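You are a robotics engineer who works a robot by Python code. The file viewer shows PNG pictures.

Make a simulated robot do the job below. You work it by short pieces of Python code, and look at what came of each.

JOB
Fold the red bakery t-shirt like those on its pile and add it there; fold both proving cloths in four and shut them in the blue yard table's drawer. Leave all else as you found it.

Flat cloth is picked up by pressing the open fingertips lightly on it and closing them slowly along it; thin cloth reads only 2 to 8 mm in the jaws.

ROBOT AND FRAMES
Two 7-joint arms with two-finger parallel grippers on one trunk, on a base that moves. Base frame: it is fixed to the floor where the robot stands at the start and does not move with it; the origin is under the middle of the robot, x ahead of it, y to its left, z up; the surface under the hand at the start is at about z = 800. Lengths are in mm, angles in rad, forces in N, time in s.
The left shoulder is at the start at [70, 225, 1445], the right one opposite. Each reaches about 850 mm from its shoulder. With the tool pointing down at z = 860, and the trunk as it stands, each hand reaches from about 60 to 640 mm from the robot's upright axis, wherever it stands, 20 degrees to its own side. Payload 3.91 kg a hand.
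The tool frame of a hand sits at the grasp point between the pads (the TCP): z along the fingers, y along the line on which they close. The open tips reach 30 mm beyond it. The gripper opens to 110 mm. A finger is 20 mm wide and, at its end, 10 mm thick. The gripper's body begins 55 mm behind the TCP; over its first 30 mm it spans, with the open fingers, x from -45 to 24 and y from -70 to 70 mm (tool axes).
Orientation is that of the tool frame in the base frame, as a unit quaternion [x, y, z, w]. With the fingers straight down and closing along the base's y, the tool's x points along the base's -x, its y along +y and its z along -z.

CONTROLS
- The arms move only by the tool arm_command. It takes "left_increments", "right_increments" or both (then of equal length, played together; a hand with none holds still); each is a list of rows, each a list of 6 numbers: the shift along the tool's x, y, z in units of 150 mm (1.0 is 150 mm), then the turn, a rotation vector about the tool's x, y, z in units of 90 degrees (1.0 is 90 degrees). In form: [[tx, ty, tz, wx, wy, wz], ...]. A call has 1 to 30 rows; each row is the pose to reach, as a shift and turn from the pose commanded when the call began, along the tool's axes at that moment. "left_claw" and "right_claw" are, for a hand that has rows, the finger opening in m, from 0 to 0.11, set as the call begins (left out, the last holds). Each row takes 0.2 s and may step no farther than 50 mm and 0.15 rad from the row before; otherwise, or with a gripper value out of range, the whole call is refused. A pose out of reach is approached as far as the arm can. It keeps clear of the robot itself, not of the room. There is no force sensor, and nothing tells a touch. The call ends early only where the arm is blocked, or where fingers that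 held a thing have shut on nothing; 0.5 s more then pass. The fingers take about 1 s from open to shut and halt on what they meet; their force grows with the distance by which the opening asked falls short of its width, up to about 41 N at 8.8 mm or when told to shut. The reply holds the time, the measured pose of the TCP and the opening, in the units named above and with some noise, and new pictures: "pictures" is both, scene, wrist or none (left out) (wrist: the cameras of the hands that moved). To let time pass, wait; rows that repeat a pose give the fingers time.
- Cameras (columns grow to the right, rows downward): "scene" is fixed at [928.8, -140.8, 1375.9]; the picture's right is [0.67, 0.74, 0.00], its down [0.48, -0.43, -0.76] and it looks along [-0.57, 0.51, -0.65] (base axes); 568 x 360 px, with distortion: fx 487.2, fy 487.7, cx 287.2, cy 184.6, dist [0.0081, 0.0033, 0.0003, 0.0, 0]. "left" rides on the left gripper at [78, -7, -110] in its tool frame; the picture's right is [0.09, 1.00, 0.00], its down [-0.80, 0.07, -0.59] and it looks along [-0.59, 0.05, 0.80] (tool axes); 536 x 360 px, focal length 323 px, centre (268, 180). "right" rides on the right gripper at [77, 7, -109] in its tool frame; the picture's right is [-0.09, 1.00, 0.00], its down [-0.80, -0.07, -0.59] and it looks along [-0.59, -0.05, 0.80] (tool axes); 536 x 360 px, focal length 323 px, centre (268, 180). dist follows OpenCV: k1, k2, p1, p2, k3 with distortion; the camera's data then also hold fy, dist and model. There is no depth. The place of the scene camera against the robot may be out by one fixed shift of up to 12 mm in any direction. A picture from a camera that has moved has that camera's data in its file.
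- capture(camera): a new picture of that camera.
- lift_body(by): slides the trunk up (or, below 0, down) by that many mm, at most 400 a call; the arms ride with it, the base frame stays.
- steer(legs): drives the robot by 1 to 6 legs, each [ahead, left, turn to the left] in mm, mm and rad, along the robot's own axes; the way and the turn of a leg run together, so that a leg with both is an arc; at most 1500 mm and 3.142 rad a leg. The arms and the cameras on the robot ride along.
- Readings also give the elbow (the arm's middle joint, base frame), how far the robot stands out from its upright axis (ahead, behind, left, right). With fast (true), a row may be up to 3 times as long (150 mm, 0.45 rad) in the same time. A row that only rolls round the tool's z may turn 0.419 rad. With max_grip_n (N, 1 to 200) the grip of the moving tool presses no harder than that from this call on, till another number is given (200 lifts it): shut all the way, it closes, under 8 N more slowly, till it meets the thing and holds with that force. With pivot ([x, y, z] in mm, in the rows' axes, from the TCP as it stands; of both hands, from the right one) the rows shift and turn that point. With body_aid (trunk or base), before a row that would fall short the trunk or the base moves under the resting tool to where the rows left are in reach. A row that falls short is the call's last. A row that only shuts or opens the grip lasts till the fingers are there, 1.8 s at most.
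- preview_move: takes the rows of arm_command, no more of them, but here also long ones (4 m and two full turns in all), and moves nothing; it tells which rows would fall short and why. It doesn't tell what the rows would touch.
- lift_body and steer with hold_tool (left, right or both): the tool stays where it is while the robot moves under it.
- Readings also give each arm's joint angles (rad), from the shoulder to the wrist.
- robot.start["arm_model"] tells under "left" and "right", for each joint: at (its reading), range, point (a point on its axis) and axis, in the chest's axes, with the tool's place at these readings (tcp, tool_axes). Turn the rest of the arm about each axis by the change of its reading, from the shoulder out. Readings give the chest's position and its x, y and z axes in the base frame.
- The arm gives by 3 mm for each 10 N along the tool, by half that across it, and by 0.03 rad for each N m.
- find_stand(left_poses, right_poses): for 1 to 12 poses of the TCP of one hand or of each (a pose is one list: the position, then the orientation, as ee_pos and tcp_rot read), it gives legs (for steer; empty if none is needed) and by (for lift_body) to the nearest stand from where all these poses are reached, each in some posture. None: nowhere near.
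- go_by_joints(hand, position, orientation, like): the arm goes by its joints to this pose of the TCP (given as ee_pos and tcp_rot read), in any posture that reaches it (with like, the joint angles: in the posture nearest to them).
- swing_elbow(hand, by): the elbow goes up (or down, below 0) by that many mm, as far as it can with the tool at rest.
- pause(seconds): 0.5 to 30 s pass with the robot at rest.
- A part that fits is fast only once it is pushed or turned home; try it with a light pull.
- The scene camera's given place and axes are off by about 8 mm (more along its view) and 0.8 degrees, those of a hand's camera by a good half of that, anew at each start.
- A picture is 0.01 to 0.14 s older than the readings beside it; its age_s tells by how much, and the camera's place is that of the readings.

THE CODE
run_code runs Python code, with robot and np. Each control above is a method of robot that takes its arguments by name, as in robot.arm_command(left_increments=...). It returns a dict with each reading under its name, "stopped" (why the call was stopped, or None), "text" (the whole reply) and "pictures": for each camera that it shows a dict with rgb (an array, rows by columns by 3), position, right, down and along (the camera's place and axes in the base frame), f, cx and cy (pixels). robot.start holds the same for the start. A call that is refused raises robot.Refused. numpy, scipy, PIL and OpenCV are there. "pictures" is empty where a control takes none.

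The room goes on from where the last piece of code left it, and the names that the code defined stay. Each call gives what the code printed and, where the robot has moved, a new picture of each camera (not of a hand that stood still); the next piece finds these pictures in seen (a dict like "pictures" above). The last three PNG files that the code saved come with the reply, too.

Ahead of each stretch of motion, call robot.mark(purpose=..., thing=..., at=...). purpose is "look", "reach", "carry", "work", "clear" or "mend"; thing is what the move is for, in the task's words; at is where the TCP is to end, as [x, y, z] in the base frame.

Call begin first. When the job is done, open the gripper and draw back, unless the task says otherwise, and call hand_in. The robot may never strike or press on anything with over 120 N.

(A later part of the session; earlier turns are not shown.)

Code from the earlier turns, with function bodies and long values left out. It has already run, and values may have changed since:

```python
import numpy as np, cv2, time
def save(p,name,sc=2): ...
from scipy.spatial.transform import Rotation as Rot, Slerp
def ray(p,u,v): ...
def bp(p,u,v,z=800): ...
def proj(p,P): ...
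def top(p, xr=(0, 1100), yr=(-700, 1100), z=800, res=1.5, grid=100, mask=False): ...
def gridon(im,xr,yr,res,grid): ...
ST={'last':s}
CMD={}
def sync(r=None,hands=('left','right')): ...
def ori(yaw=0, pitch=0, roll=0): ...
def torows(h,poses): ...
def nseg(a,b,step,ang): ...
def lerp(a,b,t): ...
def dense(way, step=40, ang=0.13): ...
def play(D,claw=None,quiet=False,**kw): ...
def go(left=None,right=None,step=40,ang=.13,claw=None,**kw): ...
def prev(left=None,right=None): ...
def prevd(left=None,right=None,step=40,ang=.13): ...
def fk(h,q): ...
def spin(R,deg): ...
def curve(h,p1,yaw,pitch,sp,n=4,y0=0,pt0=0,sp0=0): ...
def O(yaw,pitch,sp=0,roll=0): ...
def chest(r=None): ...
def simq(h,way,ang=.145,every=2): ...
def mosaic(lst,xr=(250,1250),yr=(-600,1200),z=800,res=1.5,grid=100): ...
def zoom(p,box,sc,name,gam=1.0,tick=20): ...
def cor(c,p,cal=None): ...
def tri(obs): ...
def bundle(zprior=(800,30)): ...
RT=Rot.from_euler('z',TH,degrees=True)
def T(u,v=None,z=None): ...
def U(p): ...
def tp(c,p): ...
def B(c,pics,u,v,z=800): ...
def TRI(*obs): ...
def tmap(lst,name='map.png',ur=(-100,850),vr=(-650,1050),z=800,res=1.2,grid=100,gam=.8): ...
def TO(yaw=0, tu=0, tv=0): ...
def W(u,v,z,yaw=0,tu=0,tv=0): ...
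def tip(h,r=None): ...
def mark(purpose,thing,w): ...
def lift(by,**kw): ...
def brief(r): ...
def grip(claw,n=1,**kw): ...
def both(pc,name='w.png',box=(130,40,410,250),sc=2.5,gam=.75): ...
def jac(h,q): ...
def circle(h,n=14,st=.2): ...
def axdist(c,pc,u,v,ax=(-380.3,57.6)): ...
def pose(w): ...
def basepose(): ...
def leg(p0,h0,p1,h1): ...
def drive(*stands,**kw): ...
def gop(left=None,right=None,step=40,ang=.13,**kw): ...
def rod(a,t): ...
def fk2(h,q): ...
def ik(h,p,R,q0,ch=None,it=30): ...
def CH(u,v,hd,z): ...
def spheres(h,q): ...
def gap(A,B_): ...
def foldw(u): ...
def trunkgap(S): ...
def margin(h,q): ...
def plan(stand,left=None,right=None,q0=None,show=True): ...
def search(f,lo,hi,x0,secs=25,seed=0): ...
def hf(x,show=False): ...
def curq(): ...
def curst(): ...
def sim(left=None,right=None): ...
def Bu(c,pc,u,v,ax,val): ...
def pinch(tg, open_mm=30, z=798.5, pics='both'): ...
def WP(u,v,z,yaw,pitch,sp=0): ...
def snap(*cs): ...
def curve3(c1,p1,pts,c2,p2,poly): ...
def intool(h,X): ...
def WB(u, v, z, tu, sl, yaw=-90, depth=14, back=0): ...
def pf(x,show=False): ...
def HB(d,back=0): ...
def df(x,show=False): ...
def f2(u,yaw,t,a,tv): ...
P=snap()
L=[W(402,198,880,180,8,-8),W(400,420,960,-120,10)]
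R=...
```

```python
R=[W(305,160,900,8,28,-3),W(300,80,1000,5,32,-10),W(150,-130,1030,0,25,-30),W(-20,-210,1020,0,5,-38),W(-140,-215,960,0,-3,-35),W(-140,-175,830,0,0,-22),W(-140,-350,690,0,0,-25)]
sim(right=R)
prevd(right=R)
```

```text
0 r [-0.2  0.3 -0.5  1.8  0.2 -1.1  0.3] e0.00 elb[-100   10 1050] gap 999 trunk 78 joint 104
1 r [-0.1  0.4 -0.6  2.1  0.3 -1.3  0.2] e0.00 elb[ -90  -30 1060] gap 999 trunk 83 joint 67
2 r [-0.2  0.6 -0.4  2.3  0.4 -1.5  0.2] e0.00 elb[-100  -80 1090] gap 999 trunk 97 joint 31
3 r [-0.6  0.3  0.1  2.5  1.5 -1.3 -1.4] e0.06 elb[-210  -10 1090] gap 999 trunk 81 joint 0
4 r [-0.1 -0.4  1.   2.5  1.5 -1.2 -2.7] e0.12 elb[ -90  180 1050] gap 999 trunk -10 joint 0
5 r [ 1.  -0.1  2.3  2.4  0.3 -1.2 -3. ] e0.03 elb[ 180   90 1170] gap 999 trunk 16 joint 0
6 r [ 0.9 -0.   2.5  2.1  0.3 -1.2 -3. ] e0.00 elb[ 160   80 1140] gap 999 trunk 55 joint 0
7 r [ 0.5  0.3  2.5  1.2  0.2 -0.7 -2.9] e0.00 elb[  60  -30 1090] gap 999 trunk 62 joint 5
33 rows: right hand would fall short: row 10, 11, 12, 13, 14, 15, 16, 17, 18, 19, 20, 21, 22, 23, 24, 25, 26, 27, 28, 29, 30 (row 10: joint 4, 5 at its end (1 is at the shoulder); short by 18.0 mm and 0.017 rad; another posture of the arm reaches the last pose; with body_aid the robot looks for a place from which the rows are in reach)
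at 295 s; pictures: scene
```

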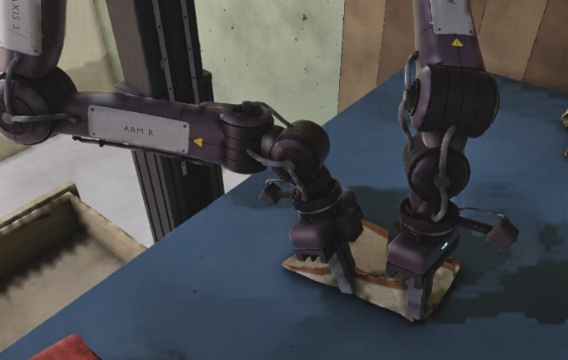

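```python
def path(x):
    return [W(302,185,910,8,26,0),W(270,100,985,5,20,-5),W(x[0],x[1],1000,x[2],x[3],x[4]),W(x[5],x[6],985,x[7],x[8],x[9]),W(-135,x[10],920,0,x[11],x[12]),W(-140,-185,820,0,x[13],x[14]),W(-140,-350,690,0,0,-20)]
def f(x): return plan((-133,311,0,1440),None,path(x),curq(),show=False)[1]
lo=[80,-200,-20,-10,-35, -60,-300,-20,-15,-35, -300,-15,-35, -15,-35]
hi=[220,0,10,35,10, 30,-120,10,25,10, -190,15,10, 15,10]
x0=[150,-80,0,15,-15, -20,-200,0,5,-20, -240,0,-20, 0,-15]
xs=search(f,lo,hi,x0,secs=25)
plan((-133,311,0,1440),None,path(xs),curq())
```

```text
1614 tries [ 216.   -55.4   -8.2    5.1  -17.5    5.  -221.4    7.6    7.3    2.2 -251.    -0.8  -22.3    6.7  -33.4] -7.6
0 r [-0.2  0.3 -0.5  1.8  0.2 -1.1  0.3] e0.00 elb[-100   10 1150] gap 999 trunk 78 joint 104
1 r [-0.3  0.3 -0.3  2.1  0.1 -1.4  0.2] e0.00 elb[-140    0 1160] gap 999 trunk 79 joint 54
2 r [-0.4  0.3  0.1  2.1  0.1 -1.7  0.1] e0.00 elb[-160  -10 1170] gap 999 trunk 80 joint 4
3 r [-0.  -0.2  1.4  2.   0.4 -1.8 -1.9] e0.00 elb[ -70  120 1140] gap 999 trunk 3 joint 13
4 r [ 0.4 -0.2  2.1  1.9  0.2 -1.2 -2.3] e0.00 elb[  50  140 1170] gap 999 trunk 6 joint 12
5 r [ 0.4 -0.4  2.4  1.6 -0.7 -0.7 -1.8] e0.00 elb[  20  180 1170] gap 999 trunk -7 joint 4
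6 r [-0.   0.4  2.1  0.4  0.  -0.4 -2.1] e0.00 elb[ -80  -50 1170] gap 999 trunk 17 joint -7
at 295 s; pictures: none, as the robot has not moved
```

```python
for cz in (1337,1420):
    def path(x):
        return [W(302,185,807+cz-1337,8,26,0),W(285,120,980,-10,22,-5),W(x[0],x[1],1000,x[2],x[3],x[4]),W(x[5],x[6],985,x[7],x[8],x[9]),W(-135,x[10],920,-178,x[11],x[12]),W(-140,-185,820,-180,x[13],x[14]),W(-140,-350,690,-180,0,-20)]
    def f(x): return plan((-133,311,0,cz),None,path(x),curq(),show=False)[1]
    lo=[80,-200,-120,-10,-35, -60,-300,-170,-15,-35, -300,-5,-35, -5,-35]
    hi=[220,0,-30,35,10, 30,-120,-90,25,10, -190,5,10, 5,10]
    x0=[170,-80,-70,15,-15, -20,-200,-130,5,-20, -240,0,-20, 0,-15]
    xs=search(f,lo,hi,x0,secs=12)
    plan((-133,311,0,cz),None,path(xs),curq())
```

```text
564 tries [ 212.8    0.   -30.    27.4  -25.3   12.  -276.4 -159.1  -13.4  -13.3 -240.5    3.1   -0.3   -5.   -11.7] -2.1
0 r [-0.2  0.3 -0.5  1.8  0.2 -1.1  0.3] e0.00 elb[-100   10 1050] gap 999 trunk 78 joint 104
1 r [-0.1  0.4 -0.4  2.3  0.4 -1.7  0.3] e0.00 elb[ -90  -30 1060] gap 999 trunk 81 joint -2
2 r [-0.   1.3 -0.9  2.5  0.8 -1.6  1. ] e0.00 elb[ -60 -200 1240] gap 999 trunk 100 joint 0
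3 r [-0.5  0.3  0.9  2.1  0.6 -2.   1.5] e0.00 elb[-200  -10 1080] gap 999 trunk 84 joint 0
4 r [-0.2 -0.1  1.5  2.   0.8 -2.   0.9] e0.00 elb[-140   90 1040] gap 999 trunk 51 joint 4
5 r [ 0.3 -0.3  1.9  2.   0.9 -1.2  0.3] e0.00 elb[  30  160 1060] gap 999 trunk 4 joint 11
6 r [ 0.4  0.3  2.2  1.2  0.3 -0.8  0.5] e0.00 elb[  30  -10 1070] gap 999 trunk 45 joint 42
670 tries [ 193.3 -167.5  -93.5   26.5  -32.7  -25.2 -203.9 -166.5   -8.1  -16.8 -287.2   -0.4  -12.4    2.   -24.1] 28.8
0 r [-0.2  0.3 -0.5  1.8  0.2 -1.1  0.3] e0.00 elb[-100   10 1130] gap 999 trunk 78 joint 104
1 r [-0.2  0.4 -0.4  2.1  0.4 -1.4  0.3] e0.00 elb[-120  -10 1140] gap 999 trunk 80 joint 49
2 r [-0.6 -0.   0.4  2.2  0.4 -0.9  1. ] e0.00 elb[-230   90 1160] gap 999 trunk 49 joint 52
3 r [-0.7  0.1  0.6  2.2  1.2 -1.6  1.2] e0.00 elb[-240   60 1180] gap 999 trunk 40 joint 45
4 r [ 0.2 -0.   1.7  1.8  0.9 -1.4  0.4] e0.00 elb[ -20   80 1120] gap 999 trunk 30 joint 31
5 r [ 0.6 -0.2  2.5  1.8 -0.3 -0.9  0.9] e0.00 elb[  90  130 1170] gap 999 trunk 29 joint 28
6 r [ 0.1  0.3  2.2  0.6  0.1 -0.6  0.8] e0.00 elb[ -40  -30 1140] gap 999 trunk 39 joint 28
at 295 s; pictures: none, as the robot has not moved
```

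```python
for yw in (-180,0):
    k=yw/-180
    R=[W(302,185,807,8,26,0),W(295,175,900,5,24,-5),W(270,120,990,-25*k,22,-12),W(120,-20,1010,-95*k,12,-22),W(-40,-100,1000,-155*k,3,-22),W(-135,-150,930,yw,0,-20),W(-140,-185,820,yw,0,-20),W(-140,-350,690,yw,0,-30)]
    plan((-133,480,0,1337),None,R,curq());print()
print({k:v for k,v in ST['last'].items() if k not in('pictures','text')})
```

```text
0 r [-0.3  0.2  0.2  1.8 -0.5 -1.   0.3] e0.00 elb[-150  200 1050] gap 999 trunk 71 joint 87
1 r [-0.3  0.1  0.3  2.1 -0.6 -1.3  0.3] e0.00 elb[-140  230 1050] gap 999 trunk 60 joint 67
2 r [-0.2 -0.1  0.5  2.3 -0.5 -1.6  0.5] e0.00 elb[-110  290 1040] gap 999 trunk 34 joint 9
3 r [-0.2 -0.3  0.9  2.4 -0.1 -1.7  0.8] e0.00 elb[-130  310 1050] gap 999 trunk 15 joint 13
4 r [-0.1 -0.2  1.4  2.3  0.2 -1.7  1.1] e0.00 elb[ -90  300 1040] gap 999 trunk 6 joint 13
5 r [ 0.1 -0.1  1.7  2.   0.4 -1.6  1. ] e0.00 elb[ -50  260 1040] gap 999 trunk 35 joint 34
6 r [ 0.2  0.   1.9  1.6  0.3 -1.2  0.9] e0.00 elb[ -10  220 1040] gap 999 trunk 57 joint 54
7 r [-0.1  0.8  2.   0.1 -0.  -0.4  1.2] e0.05 elb[-100   40 1130] gap 999 trunk 78 joint -47

0 r [-0.3  0.2  0.2  1.8 -0.5 -1.   0.3] e0.00 elb[-150  200 1050] gap 999 trunk 71 joint 87
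1 r [-0.3  0.1  0.3  2.1 -0.6 -1.3  0.3] e0.00 elb[-140  230 1050] gap 999 trunk 60 joint 67
2 r [-0.1 -0.2  0.6  2.3 -0.8 -1.7  0.1] e0.00 elb[ -90  300 1040] gap 999 trunk 22 joint 5
3 r [ 0.  -0.4  1.2  2.4 -0.7 -1.7 -0.6] e0.00 elb[ -50  340 1050] gap 999 trunk -3 joint -1
4 r [ 0.2 -0.2  1.7  2.3 -0.3 -1.7 -1.4] e0.00 elb[ -20  300 1040] gap 999 trunk -1 joint 6
5 r [ 0.1 -0.1  1.9  2.  -0.3 -1.6 -1.6] e0.00 elb[ -30  250 1040] gap 999 trunk 38 joint 37
6 r [ 0.  -0.   1.8  1.6 -0.2 -1.3 -1.6] e0.00 elb[ -70  240 1040] gap 999 trunk 55 joint 51
7 r [-0.1  0.8  2.   0.1 -0.  -0.4 -1.9] e0.05 elb[-100   40 1130] gap 999 trunk 71 joint -47

{'stopped': None, 'time_s': 295.0, 'left_ee_pos': [744.5, 261.3, 846.7], 'left_tcp_rot': [0.992, 0.076, 0.078, 0.064], 'left_width': 4.9, 'left_joint angles': [1.192, -0.194, -1.864, 0.745, -0.953, -0.141, -0.62], 'left_elbow': [522.0, 485.0, 1225.0], 'right_ee_pos': [644.1, 227.2, 835.4], 'right_tcp_rot': [-0.143, 0.964, 0.002, 0.224], 'right_width': 3.5, 'right_joint angles': [-0.199, 0.316, -0.557, 1.834, 0.251, -1.112, 0.253], 'right_elbow': [285.0, -13.0, 1051.0], "right joints allow a turn about the tool's z of": [1.222, -5.76], 'trunk travel left (down, up)': [-833.0, 107.0], 'robot x, y, heading': [208.4, 286.8, 0.153], 'stands out': [610.0, 260.0, 290.0, 380.0], 'chest position': [214.2, 287.0, 1337.4], 'chest axes': [[0.9888, 0.1492, -0.0032], [-0.1492, 0.9888, 0.001], [0.0034, -0.0005, 1.0]]}
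at 295 s; pictures: none, as the robot has not moved
```

```python
def ride(w,s0,s1):
    # pose w after the base goes from stand s0 to s1 (u,v,hd)
    Rz=Rot.from_euler('z',s1[2]-s0[2],degrees=True)
    return (T(s1[0],s1[1],0)+Rz.apply(w[0]-T(s0[0],s0[1],0)),Rz*w[1])
R1=[W(303,200,880,12,27,0),W(315,190,980,35,32,-3),W(325,170,1065,65,36,-6)]
L1=[W(402,198,880,180,8,-8),W(400,420,950,-120,10),W(300,640,1000,-60,15,8)]
q1,_=sim(right=R1);sim(left=L1)
s0=(-133,311,0);s1=(-133,311,-72)
w=ride(R1[-1],s0,s1);print(U(w[0]+w[1].apply([0,0,30])))
wl=ride(L1[-1],s0,s1);print(U(wl[0]+wl[1].apply([0,0,30])))
R2=[w,W(-140,-170,900,0,0,-28),W(-140,-185,820,0,0,-25),W(-140,-350,690,0,0,-30)]
plan((*s1,1337),None,R2,{'right':q1['right']})
prevd(left=L1);prevd(right=R1);
```

```text
0 r [-0.2  0.3 -0.5  1.8  0.2 -1.1  0.3] e0.00 elb[-100   10 1050] gap 999 trunk 78 joint 104
1 r [-0.1  0.4 -0.6  2.   0.3 -1.3  0.2] e0.00 elb[ -80  -20 1050] gap 999 trunk 81 joint 74
2 r [ 0.1  0.5 -0.7  2.2  0.2 -1.5  0. ] e0.00 elb[ -40  -60 1070] gap 999 trunk 92 joint 28
3 r [ 0.1  0.5 -0.6  2.3  0.  -1.7 -0.5] e0.00 elb[ -20  -40 1070] gap 999 trunk 92 joint -9
0 l [ 1.2 -0.2 -1.9  0.7 -1.  -0.1 -0.7] e0.00 elb[ 200  450 1220] gap 999 trunk 26 joint 25
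1 l [ 1.3 -0.2 -1.8  0.8 -1.1 -0.1 -0.6] e0.00 elb[ 210  470 1260] gap 999 trunk 34 joint 36
2 l [ 1.3  0.5 -1.5  1.5 -1.4 -0.4  0.4] e0.00 elb[ 200  660 1270] gap 999 trunk 49 joint 61
3 l [ 1.2  1.3 -1.4  2.1 -1.4 -0.4  1.3] e0.00 elb[  40  810 1310] gap 999 trunk 101 joint 86
[-125.56918537 -168.15528067 1065.        ]
[ 313.70195243    0.85911959 1000.        ]
0 r [ 0.1  0.5 -0.6  2.3  0.  -1.7 -0.5] e0.00 elb[-430   90 1070] gap 999 trunk 92 joint -9
1 r [ 0.   0.5 -0.6  2.  -0.  -1.4 -0.5] e0.00 elb[-450  110 1070] gap 999 trunk 94 joint 10
2 r [ 0.   0.5 -0.7  1.7 -0.  -1.3 -0.5] e0.00 elb[-430  110 1060] gap 999 trunk 90 joint 64
3 r [ 0.6  0.1 -0.7  0.5 -0.  -0.6 -0.6] e0.00 elb[-300   10 1090] gap 999 trunk 61 joint 13
20 rows: every row is in reach
11 rows: every row is in reach
at 295 s; pictures: scene
```

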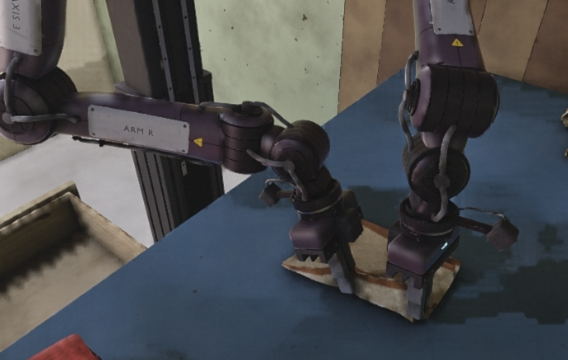

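```python
L1=[W(402,198,880,180,8,-8),W(400,420,950,-120,10),W(290,650,1000,-50,18,14)]
mark('clear','striped proving cloth',L1[-1])
grip({'left':.045},n=1,quiet=True)
r=gop(left=L1,pictures='both');PY1=r['pictures']
R1=[W(303,205,880,12,27,0),W(315,195,980,35,33,-3),W(328,170,1055,65,39,-6)]
mark('carry','striped proving cloth',R1[-1])
r=gop(right=R1,step=25,pictures='both',max_grip_n=200);P=r['pictures']
zoom(P['scene'],(150,0,500,300),3,'s.png')
```

```text
21 rows: every row is in reach
t 301.3 stopped None
  left tip [289.6 650.5 999.2] cmd [ 290.  650. 1000.] w 44.8 dR 0.007 q [ 1.54  1.28 -1.76  2.2  -1.39 -0.53  1.6 ] elb [  44.  818. 1330.]
  right tip [301.  186.8 808.4] cmd [302. 185. 807.] w 3.5 dR 0.005 q [-0.2   0.31 -0.56  1.83  0.25 -1.11  0.25] elb [-103.    4. 1051.]
  base [-133.  311.] hd 0.0 chest z 1337.1
13 rows: every row is in reach
t 305.1 stopped None
  left tip [289.6 650.4 999.2] cmd [ 290.  650. 1000.] w 44.8 dR 0.006 q [ 1.54  1.28 -1.76  2.2  -1.39 -0.53  1.6 ] elb [  44.  818. 1330.]
  right tip [ 327.5  170.2 1055.5] cmd [ 328.  170. 1055.] w 3.5 dR 0.006 q [ 0.12  0.6  -0.64  2.37  0.03 -1.64 -0.36] elb [ -15.  -75. 1087.]
  base [-133.  311.] hd 0.0 chest z 1337.1
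at 305 s; pictures: scene, right, left, s.png
```

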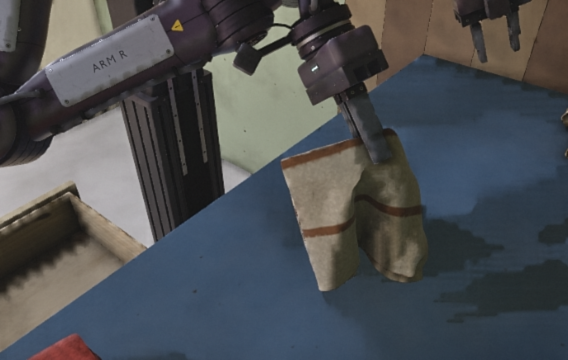

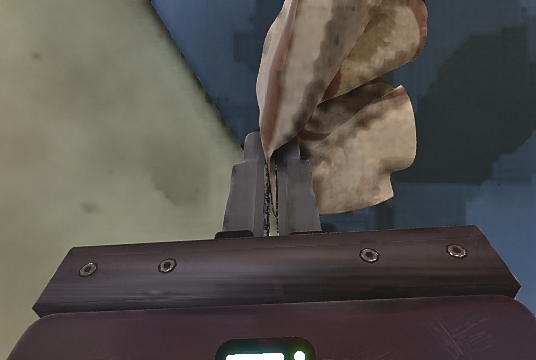

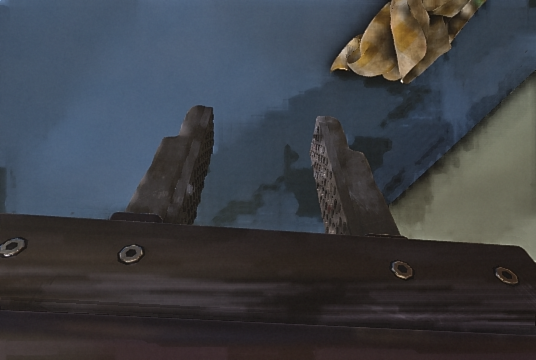

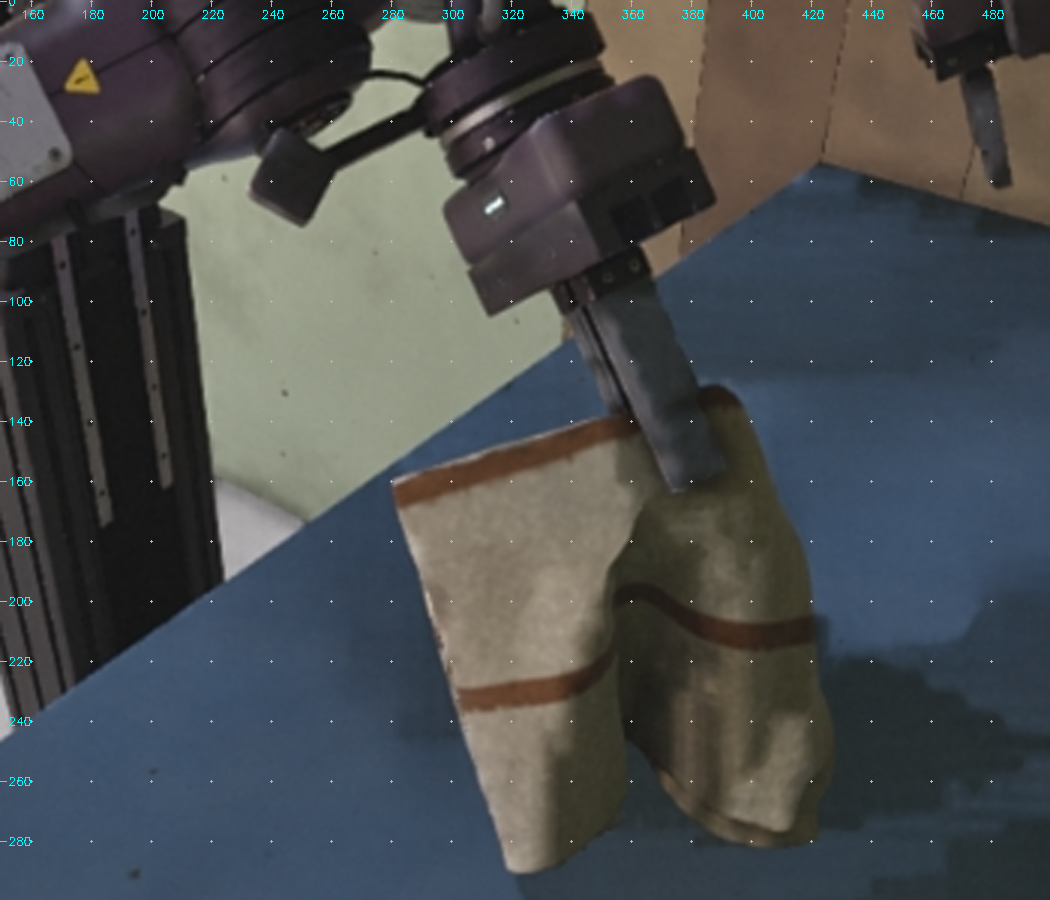

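```python
P=snap()
zoom(P['right'],(220,0,460,240),4,'r.png',gam=.7)
zoom(P['scene'],(260,110,450,310),5,'s.png',gam=.7)
for s in [(322,290),(338,288),(400,281),(420,279)]:
    for rr in [(325,212),(392,198),(414,165),(404,88),(382,78),(424,45),(425,10)]:
        X,e=TRI(('scene',P,*s),('right',P,*rr))
        if e<12: print(s,rr,X,round(e,1))
```

```text
(400, 281) (382, 78) [366.7 214.4 859.7] 11.7
(400, 281) (424, 45) [350.2 224.2 820.6] 8.1
(420, 279) (404, 88) [374.3 254.9 822.9] 1.8
(420, 279) (382, 78) [380.6 229.7 849.3] 0.2
at 307 s; pictures: r.png, s.png
```

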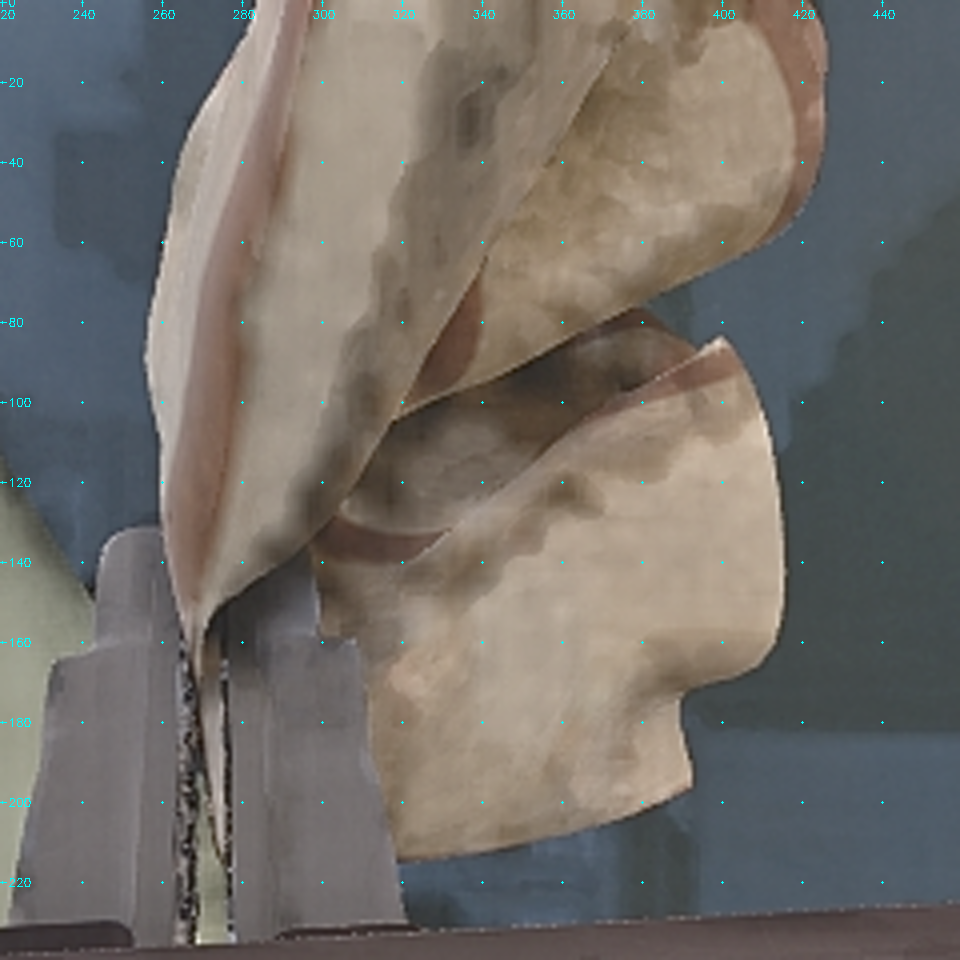

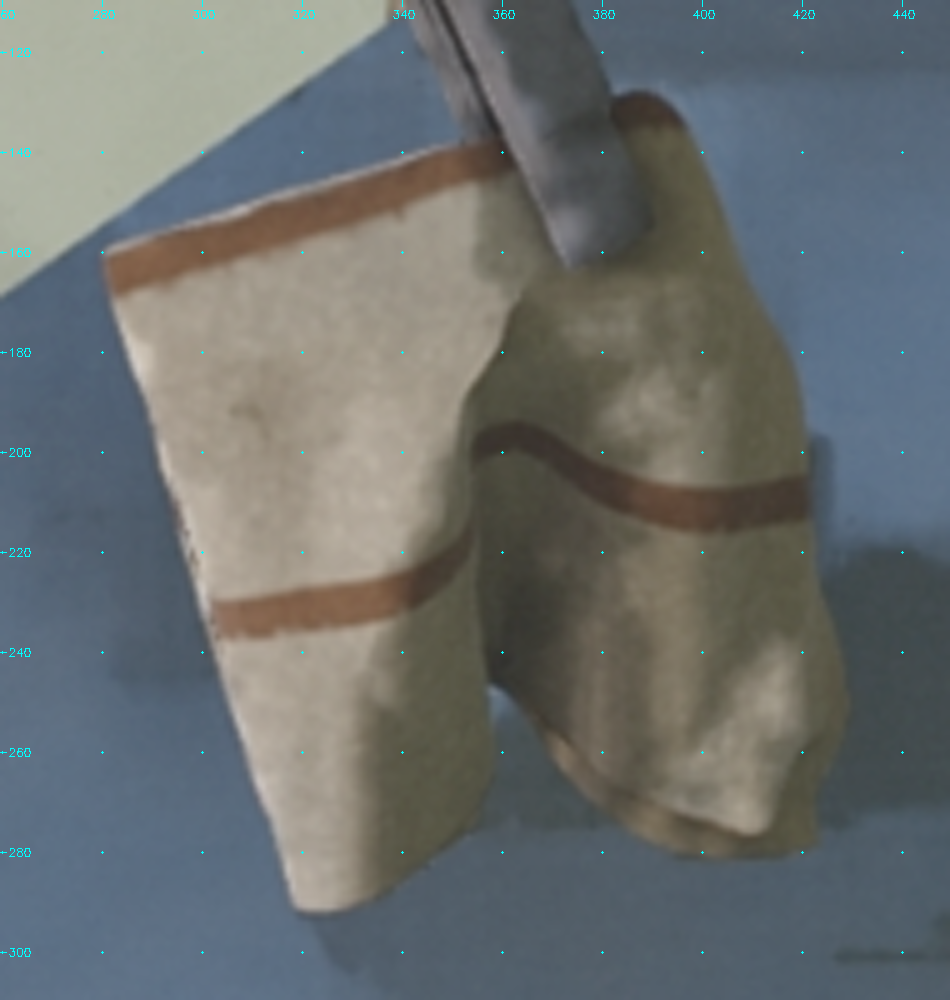

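```python
R1=[W(335,185,1115,80,42,16)]
q1,_=sim(right=R1)
G0=W(302,185,807,8,26,0)[1];fd=G0.inv().apply(RT.apply([1,0,0]))
def foldir(w):return np.round(RT.inv().apply(w[1].apply(fd)),2)
print(foldir(CMD['right']),foldir(R1[0]))
s1=(-133,311,-73)
w=ride(R1[-1],s0,s1);print(U(w[0]+w[1].apply([0,0,30])),foldir(w))
R2=[w,W(-125,-110,900,8,22,-22),W(-125,-100,830,8,22,-20),W(-125,-190,735,8,22,-30),W(-125,-355,690,8,18,-32)]
print([foldir(w) for w in R2])
plan((*s1,1337),None,R2,{'right':q1['right']})
prevd(right=R1);
```

```text
0 r [ 0.1  0.6 -0.6  2.3  0.  -1.6 -0.4] e0.00 elb[ -20  -70 1080] gap 999 trunk 100 joint 7
1 r [-0.2 -0.2 -0.2  2.4  0.  -1.6 -1.4] e0.00 elb[ -90  150 1050] gap 999 trunk 12 joint 13
[ 0.68  0.72 -0.1 ] [0.41 0.91 0.09]
[-116.66444144 -173.38946059 1115.        ] [ 0.99 -0.13  0.09]
[array([ 0.99, -0.13,  0.09]), array([ 0.99, -0.1 , -0.05]), array([ 0.99, -0.09, -0.05]), array([ 0.99, -0.13, -0.03]), array([ 0.98, -0.15, -0.09])]
0 r [-0.2 -0.2 -0.2  2.4  0.  -1.6 -1.4] e0.00 elb[-270  220 1040] gap 999 trunk 12 joint 13
1 r [-0.5 -0.3 -0.1  2.2 -0.  -1.2 -1.6] e0.00 elb[-270  320 1080] gap 999 trunk -9 joint 11
2 r [-0.5 -0.4  0.1  2.  -0.1 -1.1 -1.6] e0.00 elb[-260  320 1080] gap 999 trunk -19 joint 1
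3 r [-0.2 -0.3  0.2  1.5 -0.2 -0.7 -1.6] e0.00 elb[-260  240 1050] gap 999 trunk -14 joint 4
4 r [ 0.5 -0.1  0.3  0.5 -0.1 -0.4 -1.6] e0.00 elb[-260   40 1080] gap 999 trunk 9 joint 11
3 rows: every row is in reach
at 307 s; pictures: scene
```

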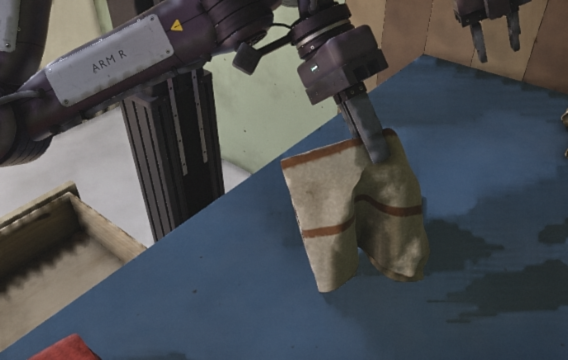

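```python
R1=[W(332,172,1115,84,43,-2)]
q1,_=sim(right=R1)
s1=(-133,311,-72)
w=ride(R1[-1],s0,s1);print(U(w[0]+w[1].apply([0,0,30])),foldir(w))
R2=[w,W(-125,-110,900,12,10,-26),W(-125,-100,830,12,10,-25),W(-125,-190,735,12,12,-32),W(-125,-355,690,14,12,-32)]
print([foldir(x) for x in R2])
_,wm=plan((*s1,1337),None,R2,{'right':q1['right']})
if wm>0:
    mark('carry','striped proving cloth',w)
    gop(right=R1,step=25)
    r=drive(s1);P=snap()
```

```text
0 r [ 0.1  0.6 -0.6  2.3  0.  -1.6 -0.4] e0.00 elb[ -20  -70 1080] gap 999 trunk 100 joint 7
1 r [ 0.1  0.4 -0.5  2.4 -0.  -1.7 -0.8] e0.00 elb[ -20  -30 1060] gap 999 trunk 88 joint 3
[-121.50395338 -174.1946423  1115.        ] [ 0.96 -0.18 -0.2 ]
[array([ 0.96, -0.18, -0.2 ]), array([ 0.96, -0.1 , -0.26]), array([ 0.96, -0.09, -0.27]), array([ 0.97, -0.13, -0.22]), array([ 0.97, -0.1 , -0.24])]
0 r [ 0.1  0.4 -0.5  2.4 -0.  -1.7 -0.8] e0.00 elb[-420  100 1060] gap 999 trunk 88 joint 16
1 r [-0.2  0.5 -0.6  2.2 -0.  -1.3 -0.7] e0.00 elb[-470  170 1070] gap 999 trunk 91 joint 23
2 r [-0.1  0.6 -0.7  2.   0.1 -1.1 -0.6] e0.00 elb[-480  150 1080] gap 999 trunk 100 joint 87
3 r [ 0.   0.5 -0.8  1.5  0.1 -0.8 -0.7] e0.00 elb[-440  120 1060] gap 999 trunk 91 joint 130
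4 r [ 0.5  0.2 -0.7  0.6 -0.1 -0.4 -0.7] e0.00 elb[-310   10 1090] gap 999 trunk 66 joint 16
3 rows: every row is in reach
t 307.7 stopped None
  left tip [289.7 650.8 999.1] cmd [ 290.  650. 1000.] w 44.8 dR 0.006 q [ 1.54  1.28 -1.76  2.2  -1.39 -0.53  1.6 ] elb [  44.  818. 1330.]
  right tip [ 331.4  172.9 1115.1] cmd [ 332.  172. 1115.] w 3.5 dR 0.007 q [ 0.1   0.46 -0.48  2.46  0.   -1.7  -0.83] elb [ -17.  -38. 1067.]
  base [-133.  311.] hd 0.0 chest z 1337.3
t 311.0 stopped None
  left tip [328.1  26.2 999.3] cmd [328.1  26.2 999.3] w 44.8 dR 0.000 q [ 1.54  1.28 -1.76  2.2  -1.39 -0.53  1.6 ] elb [ 405.  313. 1330.]
  right tip [-109.3 -171.6 1115.1] cmd [-109.3 -171.6 1115.1] w 3.5 dR 0.000 q [ 0.1   0.46 -0.48  2.46  0.   -1.7  -0.83] elb [-424.   88. 1067.]
  base [-126.  312.] hd -70.8 chest z 1337.3
at 311 s; pictures: scene, right, left
```

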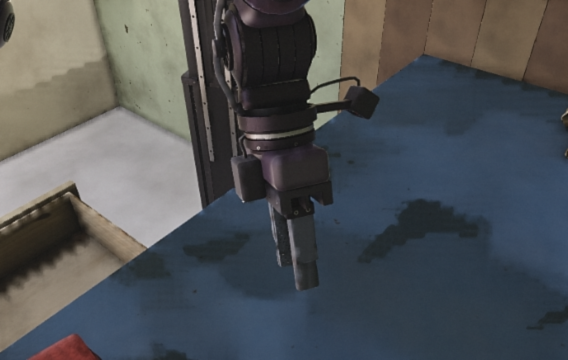

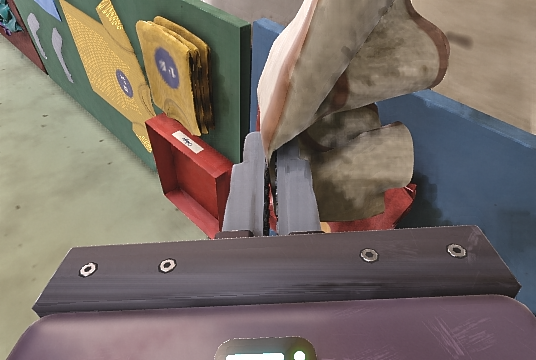

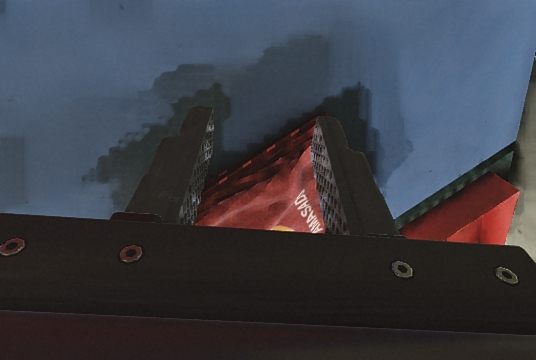

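```python
R2=[W(-150,-140,1020,16,14,-33),W(-150,-85,885,18,17,-24)]
print([foldir(x) for x in R2])
_,wm=sim(right=R2+[W(-145,-190,735,18,17,-30),W(-135,-355,690,18,15,-32)])
if wm>-5:
    mark('carry','striped proving cloth',W(-135,-355,690,18,15,-32))
    r=gop(right=R2,step=30,pictures='both');P=r['pictures']
    zoom(P['scene'],(0,130,230,360),4,'s.png',gam=.7)
```

```text
[array([ 0.97, -0.07, -0.22]), array([ 0.98,  0.02, -0.19])]
0 r [ 0.1  0.4 -0.5  2.4  0.  -1.7 -0.9] e0.00 elb[-420   90 1070] gap 999 trunk 90 joint 14
1 r [-0.4  0.3 -0.3  2.4  0.1 -1.4 -1.2] e0.00 elb[-430  220 1060] gap 999 trunk 73 joint 10
2 r [-0.6  0.1 -0.1  2.2 -0.1 -1.1 -1.3] e0.00 elb[-390  320 1080] gap 999 trunk 59 joint 23
3 r [-0.3  0.1 -0.1  1.5 -0.1 -0.7 -1.4] e0.00 elb[-350  220 1040] gap 999 trunk 58 joint 67
4 r [ 0.4  0.1 -0.1  0.6 -0.1 -0.4 -1.4] e0.00 elb[-290   40 1070] gap 999 trunk 59 joint 29
9 rows: every row is in reach
t 314.3 stopped None
  left tip [328.9  26.8 999.1] cmd [328.1  26.2 999.3] w 44.8 dR 0.000 q [ 1.54  1.28 -1.76  2.19 -1.39 -0.53  1.6 ] elb [ 405.  313. 1330.]
  right tip [-150.2  -85.   885.9] cmd [-150.  -85.  885.] w 3.5 dR 0.004 q [-0.62  0.14 -0.17  2.25 -0.09 -1.09 -1.23] elb [-410.  308. 1085.]
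  base [-126.  312.] hd -70.7 chest z 1337.0
at 314 s; pictures: scene, right, s.png
```

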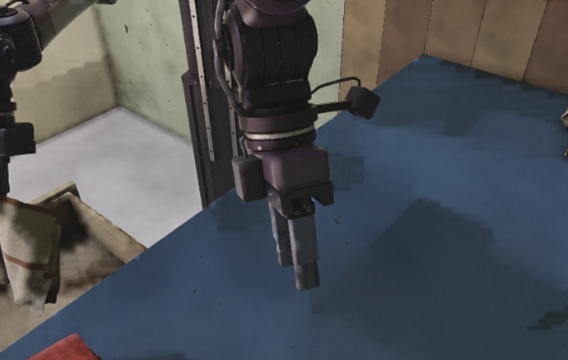

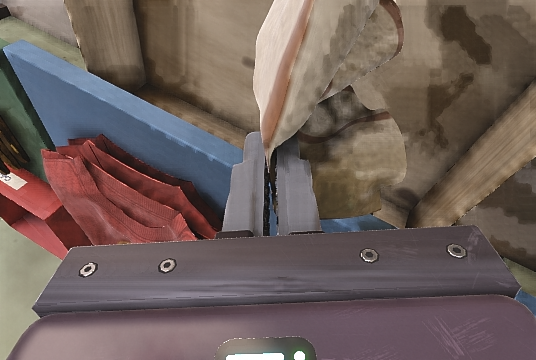

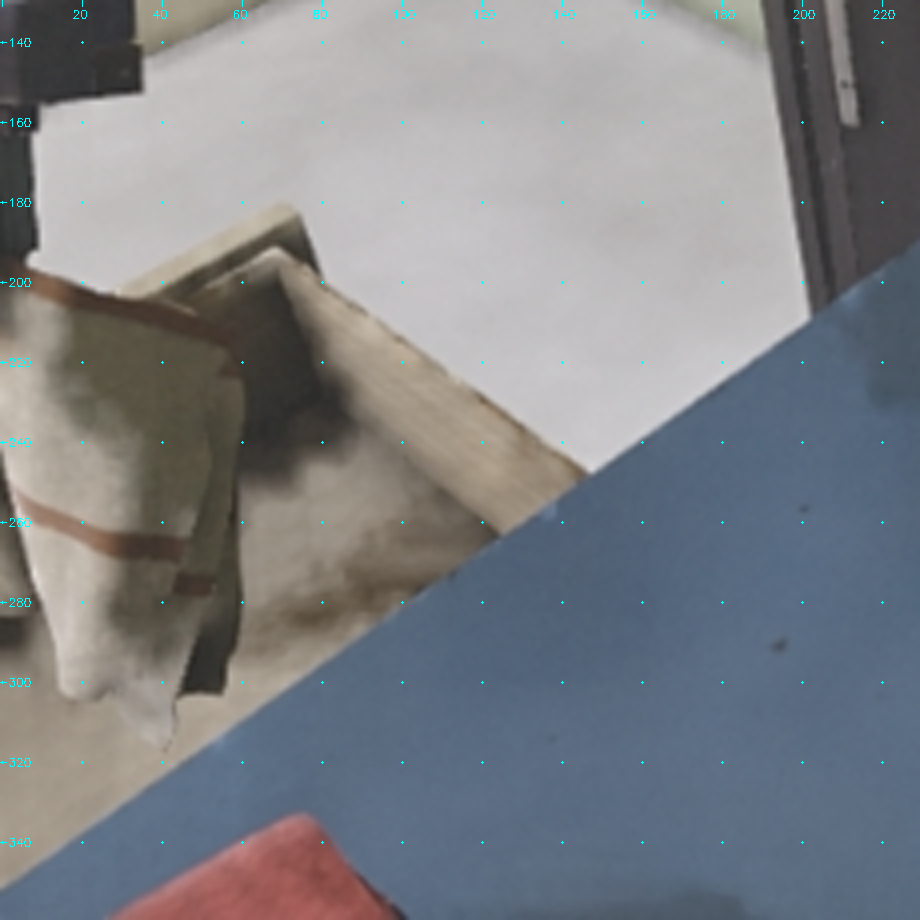

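```python
for s in [(41,316),(17,303),(54,301),(58,215)]:
    print(s,[Bu('scene',P,*s,1,v) for v in(-110,-85,-60)])
zoom(P['right'],(220,0,460,240),4,'r.png',gam=.7)
R3=[W(-148,-115,850,18,17,-24),W(-142,-235,725,18,17,-22),W(-138,-295,688,18,16,-18),W(-135,-335,674,18,15,-14)]
sim(right=R3);prevd(right=R3,step=25);
```

```text
(41, 316) [array([ -73. , -110. ,  729.1]), array([-211.3,  -85. ,  578.1]), array([-349.6,  -60. ,  427. ])]
(17, 303) [array([-203. , -110. ,  651.8]), array([-371.7,  -85. ,  482.6]), array([-540.5,  -60. ,  313.4])]
(54, 301) [array([  41.5, -110. ,  863.5]), array([-69.9, -85. , 743.9]), array([-181.3,  -60. ,  624.3])]
(58, 215) [array([ 180.6, -110. , 1095.9]), array([ 101.8,  -85. , 1030.8]), array([ 23. , -60. , 965.8])]
0 r [-0.6  0.1 -0.1  2.2 -0.1 -1.1 -1.2] e0.00 elb[-400  310 1080] gap 999 trunk 64 joint 55
1 r [-0.5  0.1 -0.1  2.1 -0.2 -1.  -1.2] e0.00 elb[-380  290 1070] gap 999 trunk 60 joint 71
2 r [-0.   0.   0.   1.3 -0.3 -0.8 -1.3] e0.00 elb[-330  160 1040] gap 999 trunk 58 joint 65
3 r [ 0.3  0.1  0.   0.9 -0.3 -0.7 -1.3] e0.00 elb[-300   70 1060] gap 999 trunk 59 joint 61
4 r [ 0.7  0.1  0.1  0.2 -0.3 -0.6 -1.5] e0.00 elb[-270  -20 1120] gap 999 trunk 61 joint -33
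14 rows: every row is in reach
at 317 s; pictures: scene, r.png
```

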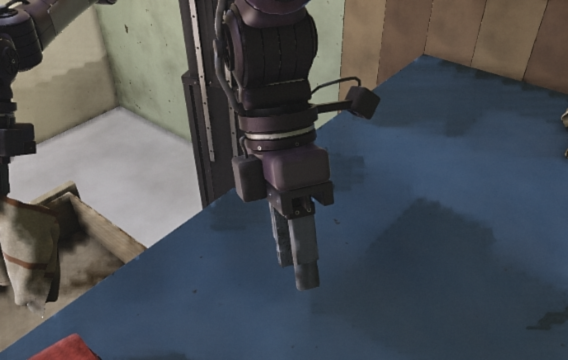

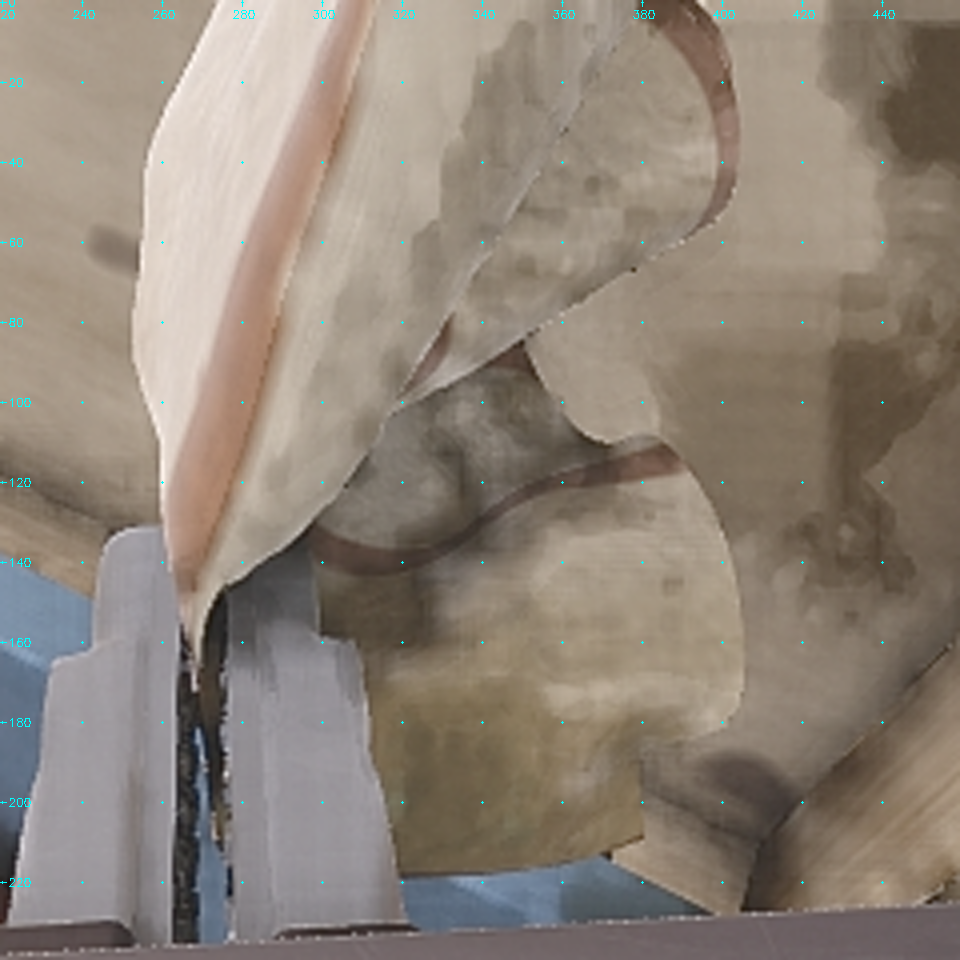

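```python
R3=[W(-148,-105,845,18,17,-24),W(-142,-225,725,18,17,-22),W(-138,-285,688,18,16,-18),W(-135,-328,674,18,15,-15)]
mark('carry','striped proving cloth',R3[-1])
r=gop(right=R3,step=22,pictures='both');P=r['pictures']
zoom(P['right'],(150,0,536,260),3,'r.png',gam=.7)
```

```text
18 rows: every row is in reach
t 320.7 stopped None
  left tip [328.8  27.2 999.3] cmd [328.1  26.2 999.3] w 44.8 dR 0.000 q [ 1.54  1.29 -1.76  2.2  -1.39 -0.54  1.6 ] elb [ 405.  315. 1330.]
  right tip [-134.6 -328.5  673.4] cmd [-135. -328.  674.] w 3.5 dR 0.003 q [ 0.52  0.08 -0.    0.48 -0.29 -0.65 -1.35] elb [-286.    6. 1089.]
  base [-126.  312.] hd -70.7 chest z 1337.6
at 321 s; pictures: scene, right, r.png
```

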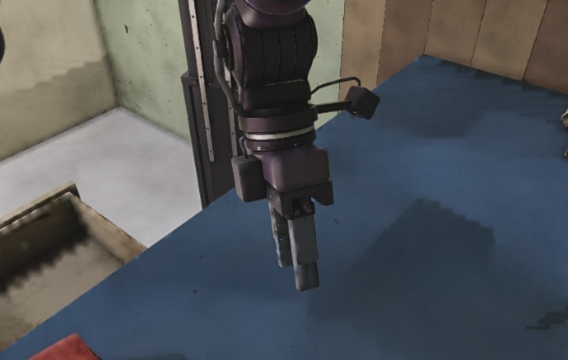

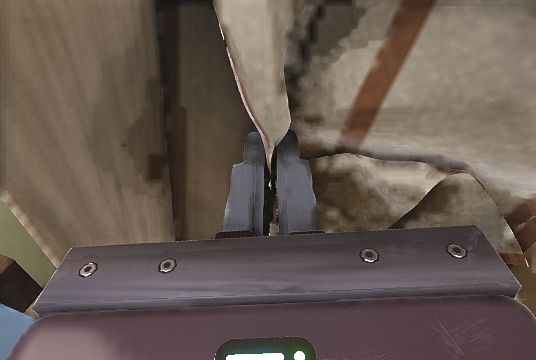

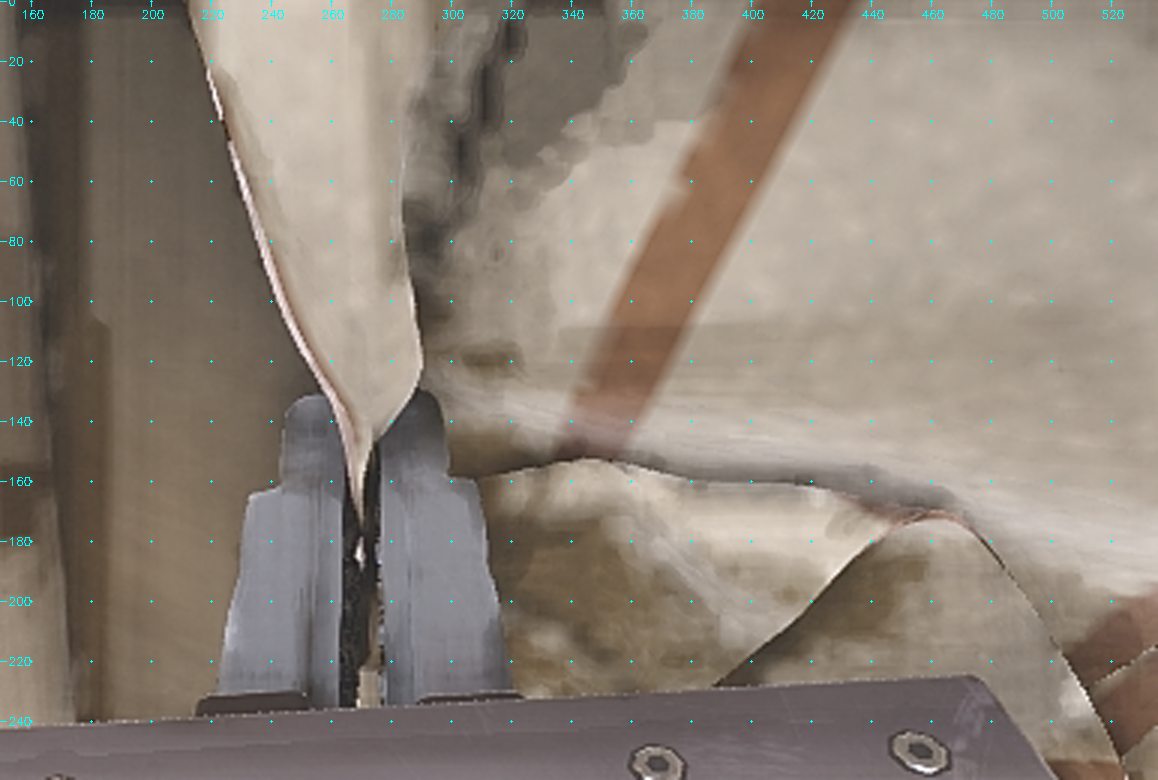

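```python
R4=[W(-137,-345,715,15,14,-18),W(-140,-320,790,-10,10,-15),W(-135,-150,870,-85,0,-4)]
_,wm=sim(right=R4)
mark('clear','striped proving cloth',R4[-1])
prevd(right=R4)
grip({'right':.03},quiet=True)
r=gop(right=R4,step=35,pictures='both');P=r['pictures'];PD1=P
zoom(P['right'],(120,0,420,240),4,'r.png',gam=.7)
```

```text
0 r [ 0.6  0.1  0.   0.4 -0.3 -0.6 -1.4] e0.00 elb[-280    0 1100] gap 999 trunk 61 joint -5
1 r [ 0.5  0.1 -0.   0.7 -0.3 -0.8 -1.3] e0.00 elb[-290   30 1080] gap 999 trunk 62 joint 39
2 r [ 0.3 -0.   0.1  1.2 -0.2 -1.2 -1. ] e0.00 elb[-280   80 1060] gap 999 trunk 54 joint 58
3 r [ 0.   0.2 -0.5  1.8  0.7 -1.7 -0. ] e0.00 elb[-350  130 1040] gap 999 trunk 48 joint -12
17 rows: every row is in reach
17 rows: every row is in reach
t 326.6 stopped None
  left tip [328.9  26.9 999.2] cmd [328.1  26.2 999.3] w 44.8 dR 0.000 q [ 1.54  1.28 -1.76  2.2  -1.39 -0.53  1.6 ] elb [ 405.  314. 1330.]
  right tip [-134.9 -148.1  871.2] cmd [-135. -150.  870.] w 29.7 dR 0.002 q [-0.05  0.1  -0.32  1.85  0.26 -1.72  0.31] elb [-342.  160. 1038.]
  base [-126.  312.] hd -70.7 chest z 1337.1
at 327 s; pictures: scene, right, r.png
```

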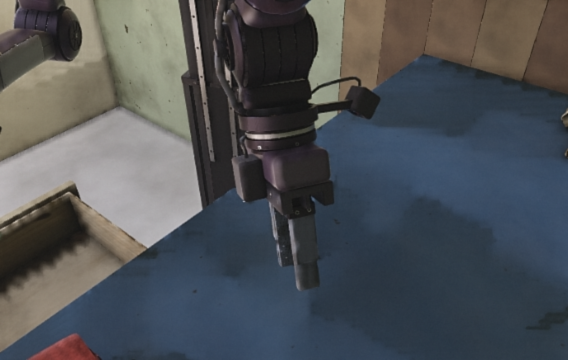

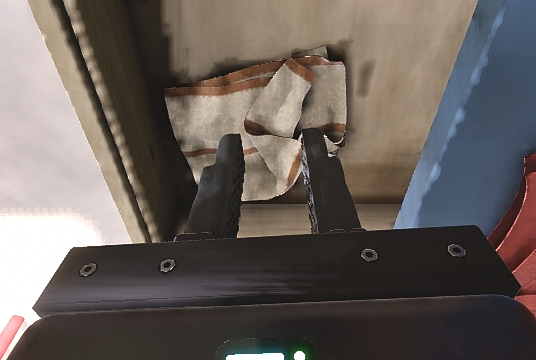

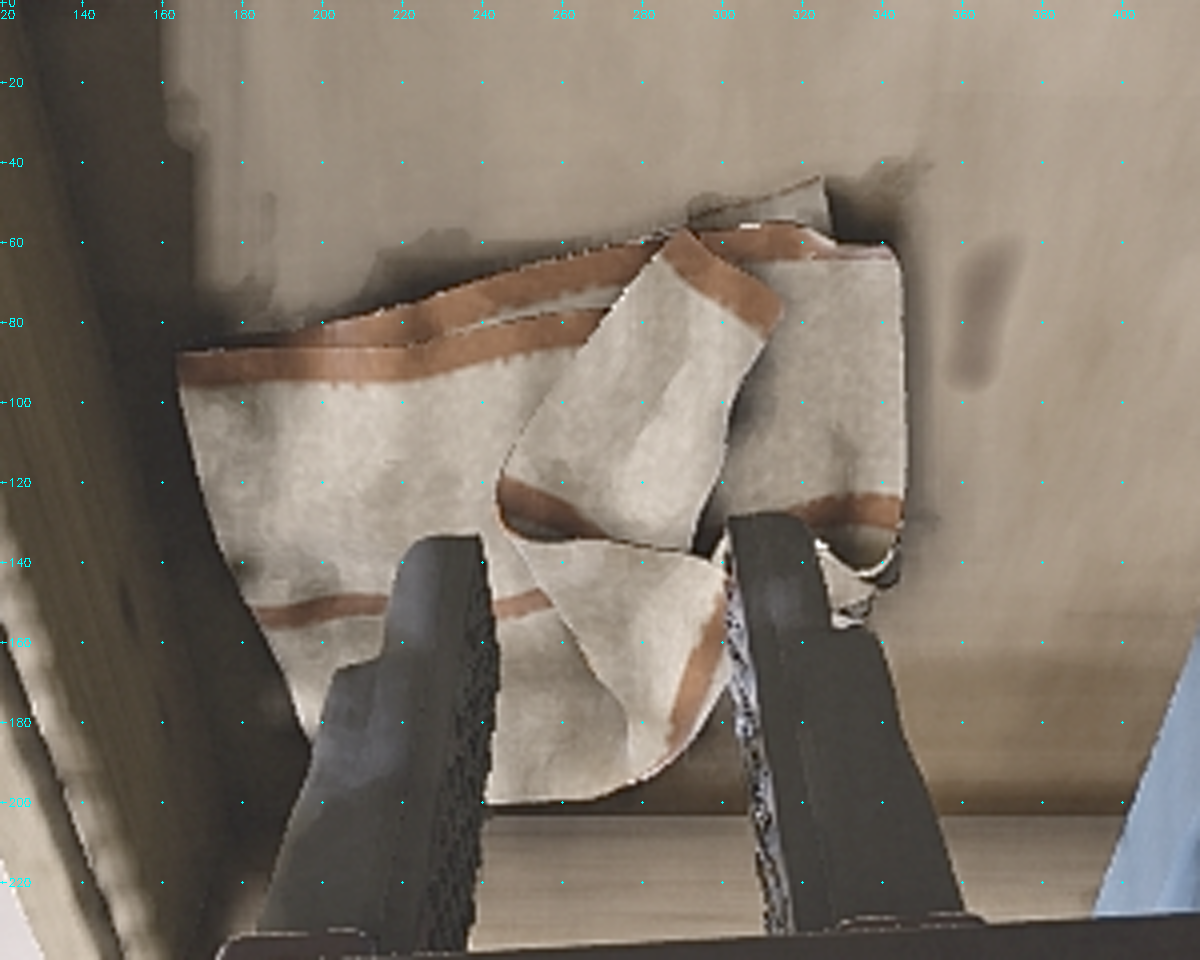

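```python
tmap([('right',P)],'m.png',ur=(-320,40),vr=(-440,-80),z=665,res=.4,grid=50,gam=.7)
for p in [(164,88),(196,185),(245,200),(280,194),(302,142),(250,134),(244,120),(291,57),(315,76),(293,137),(325,44),(343,62),(345,130),(335,144),(335,155)]:
    print(p,B('right',P,*p,660),B('right',P,*p,690))
```

```text
(164, 88) [-257.5 -211.8  660. ] [-247.2 -198.3  690. ]
(196, 185) [-241.6 -360.   660. ] [-232.7 -333.8  690. ]
(245, 200) [-171.9 -389.7  660. ] [-169.  -360.9  690. ]
(280, 194) [-119.5 -377.1  660. ] [-121.  -349.4  690. ]
(302, 142) [ -93.4 -285.2  660. ] [ -97.1 -265.3  690. ]
(250, 134) [-160.5 -273.3  660. ] [-158.5 -254.5  690. ]
(244, 120) [-167.2 -253.2  660. ] [-164.7 -236.1  690. ]
(291, 57) [-113.  -175.9  660. ] [-115.  -165.4  690. ]
(315, 76) [ -85. -197.  660.] [ -89.5 -184.6  690. ]
(293, 137) [-105.5 -277.6  660. ] [-108.2 -258.4  690. ]
(325, 44) [ -77.8 -162.3  660. ] [ -82.9 -152.9  690. ]
(343, 62) [ -56.  -181.1  660. ] [ -62.9 -170.2  690. ]
(345, 130) [ -40.4 -266.9  660. ] [ -48.7 -248.6  690. ]
(335, 144) [ -50.1 -288.1  660. ] [ -57.6 -268.   690. ]
(335, 155) [ -47.7 -305.7  660. ] [ -55.4 -284.1  690. ]
at 327 s; pictures: m.png
```

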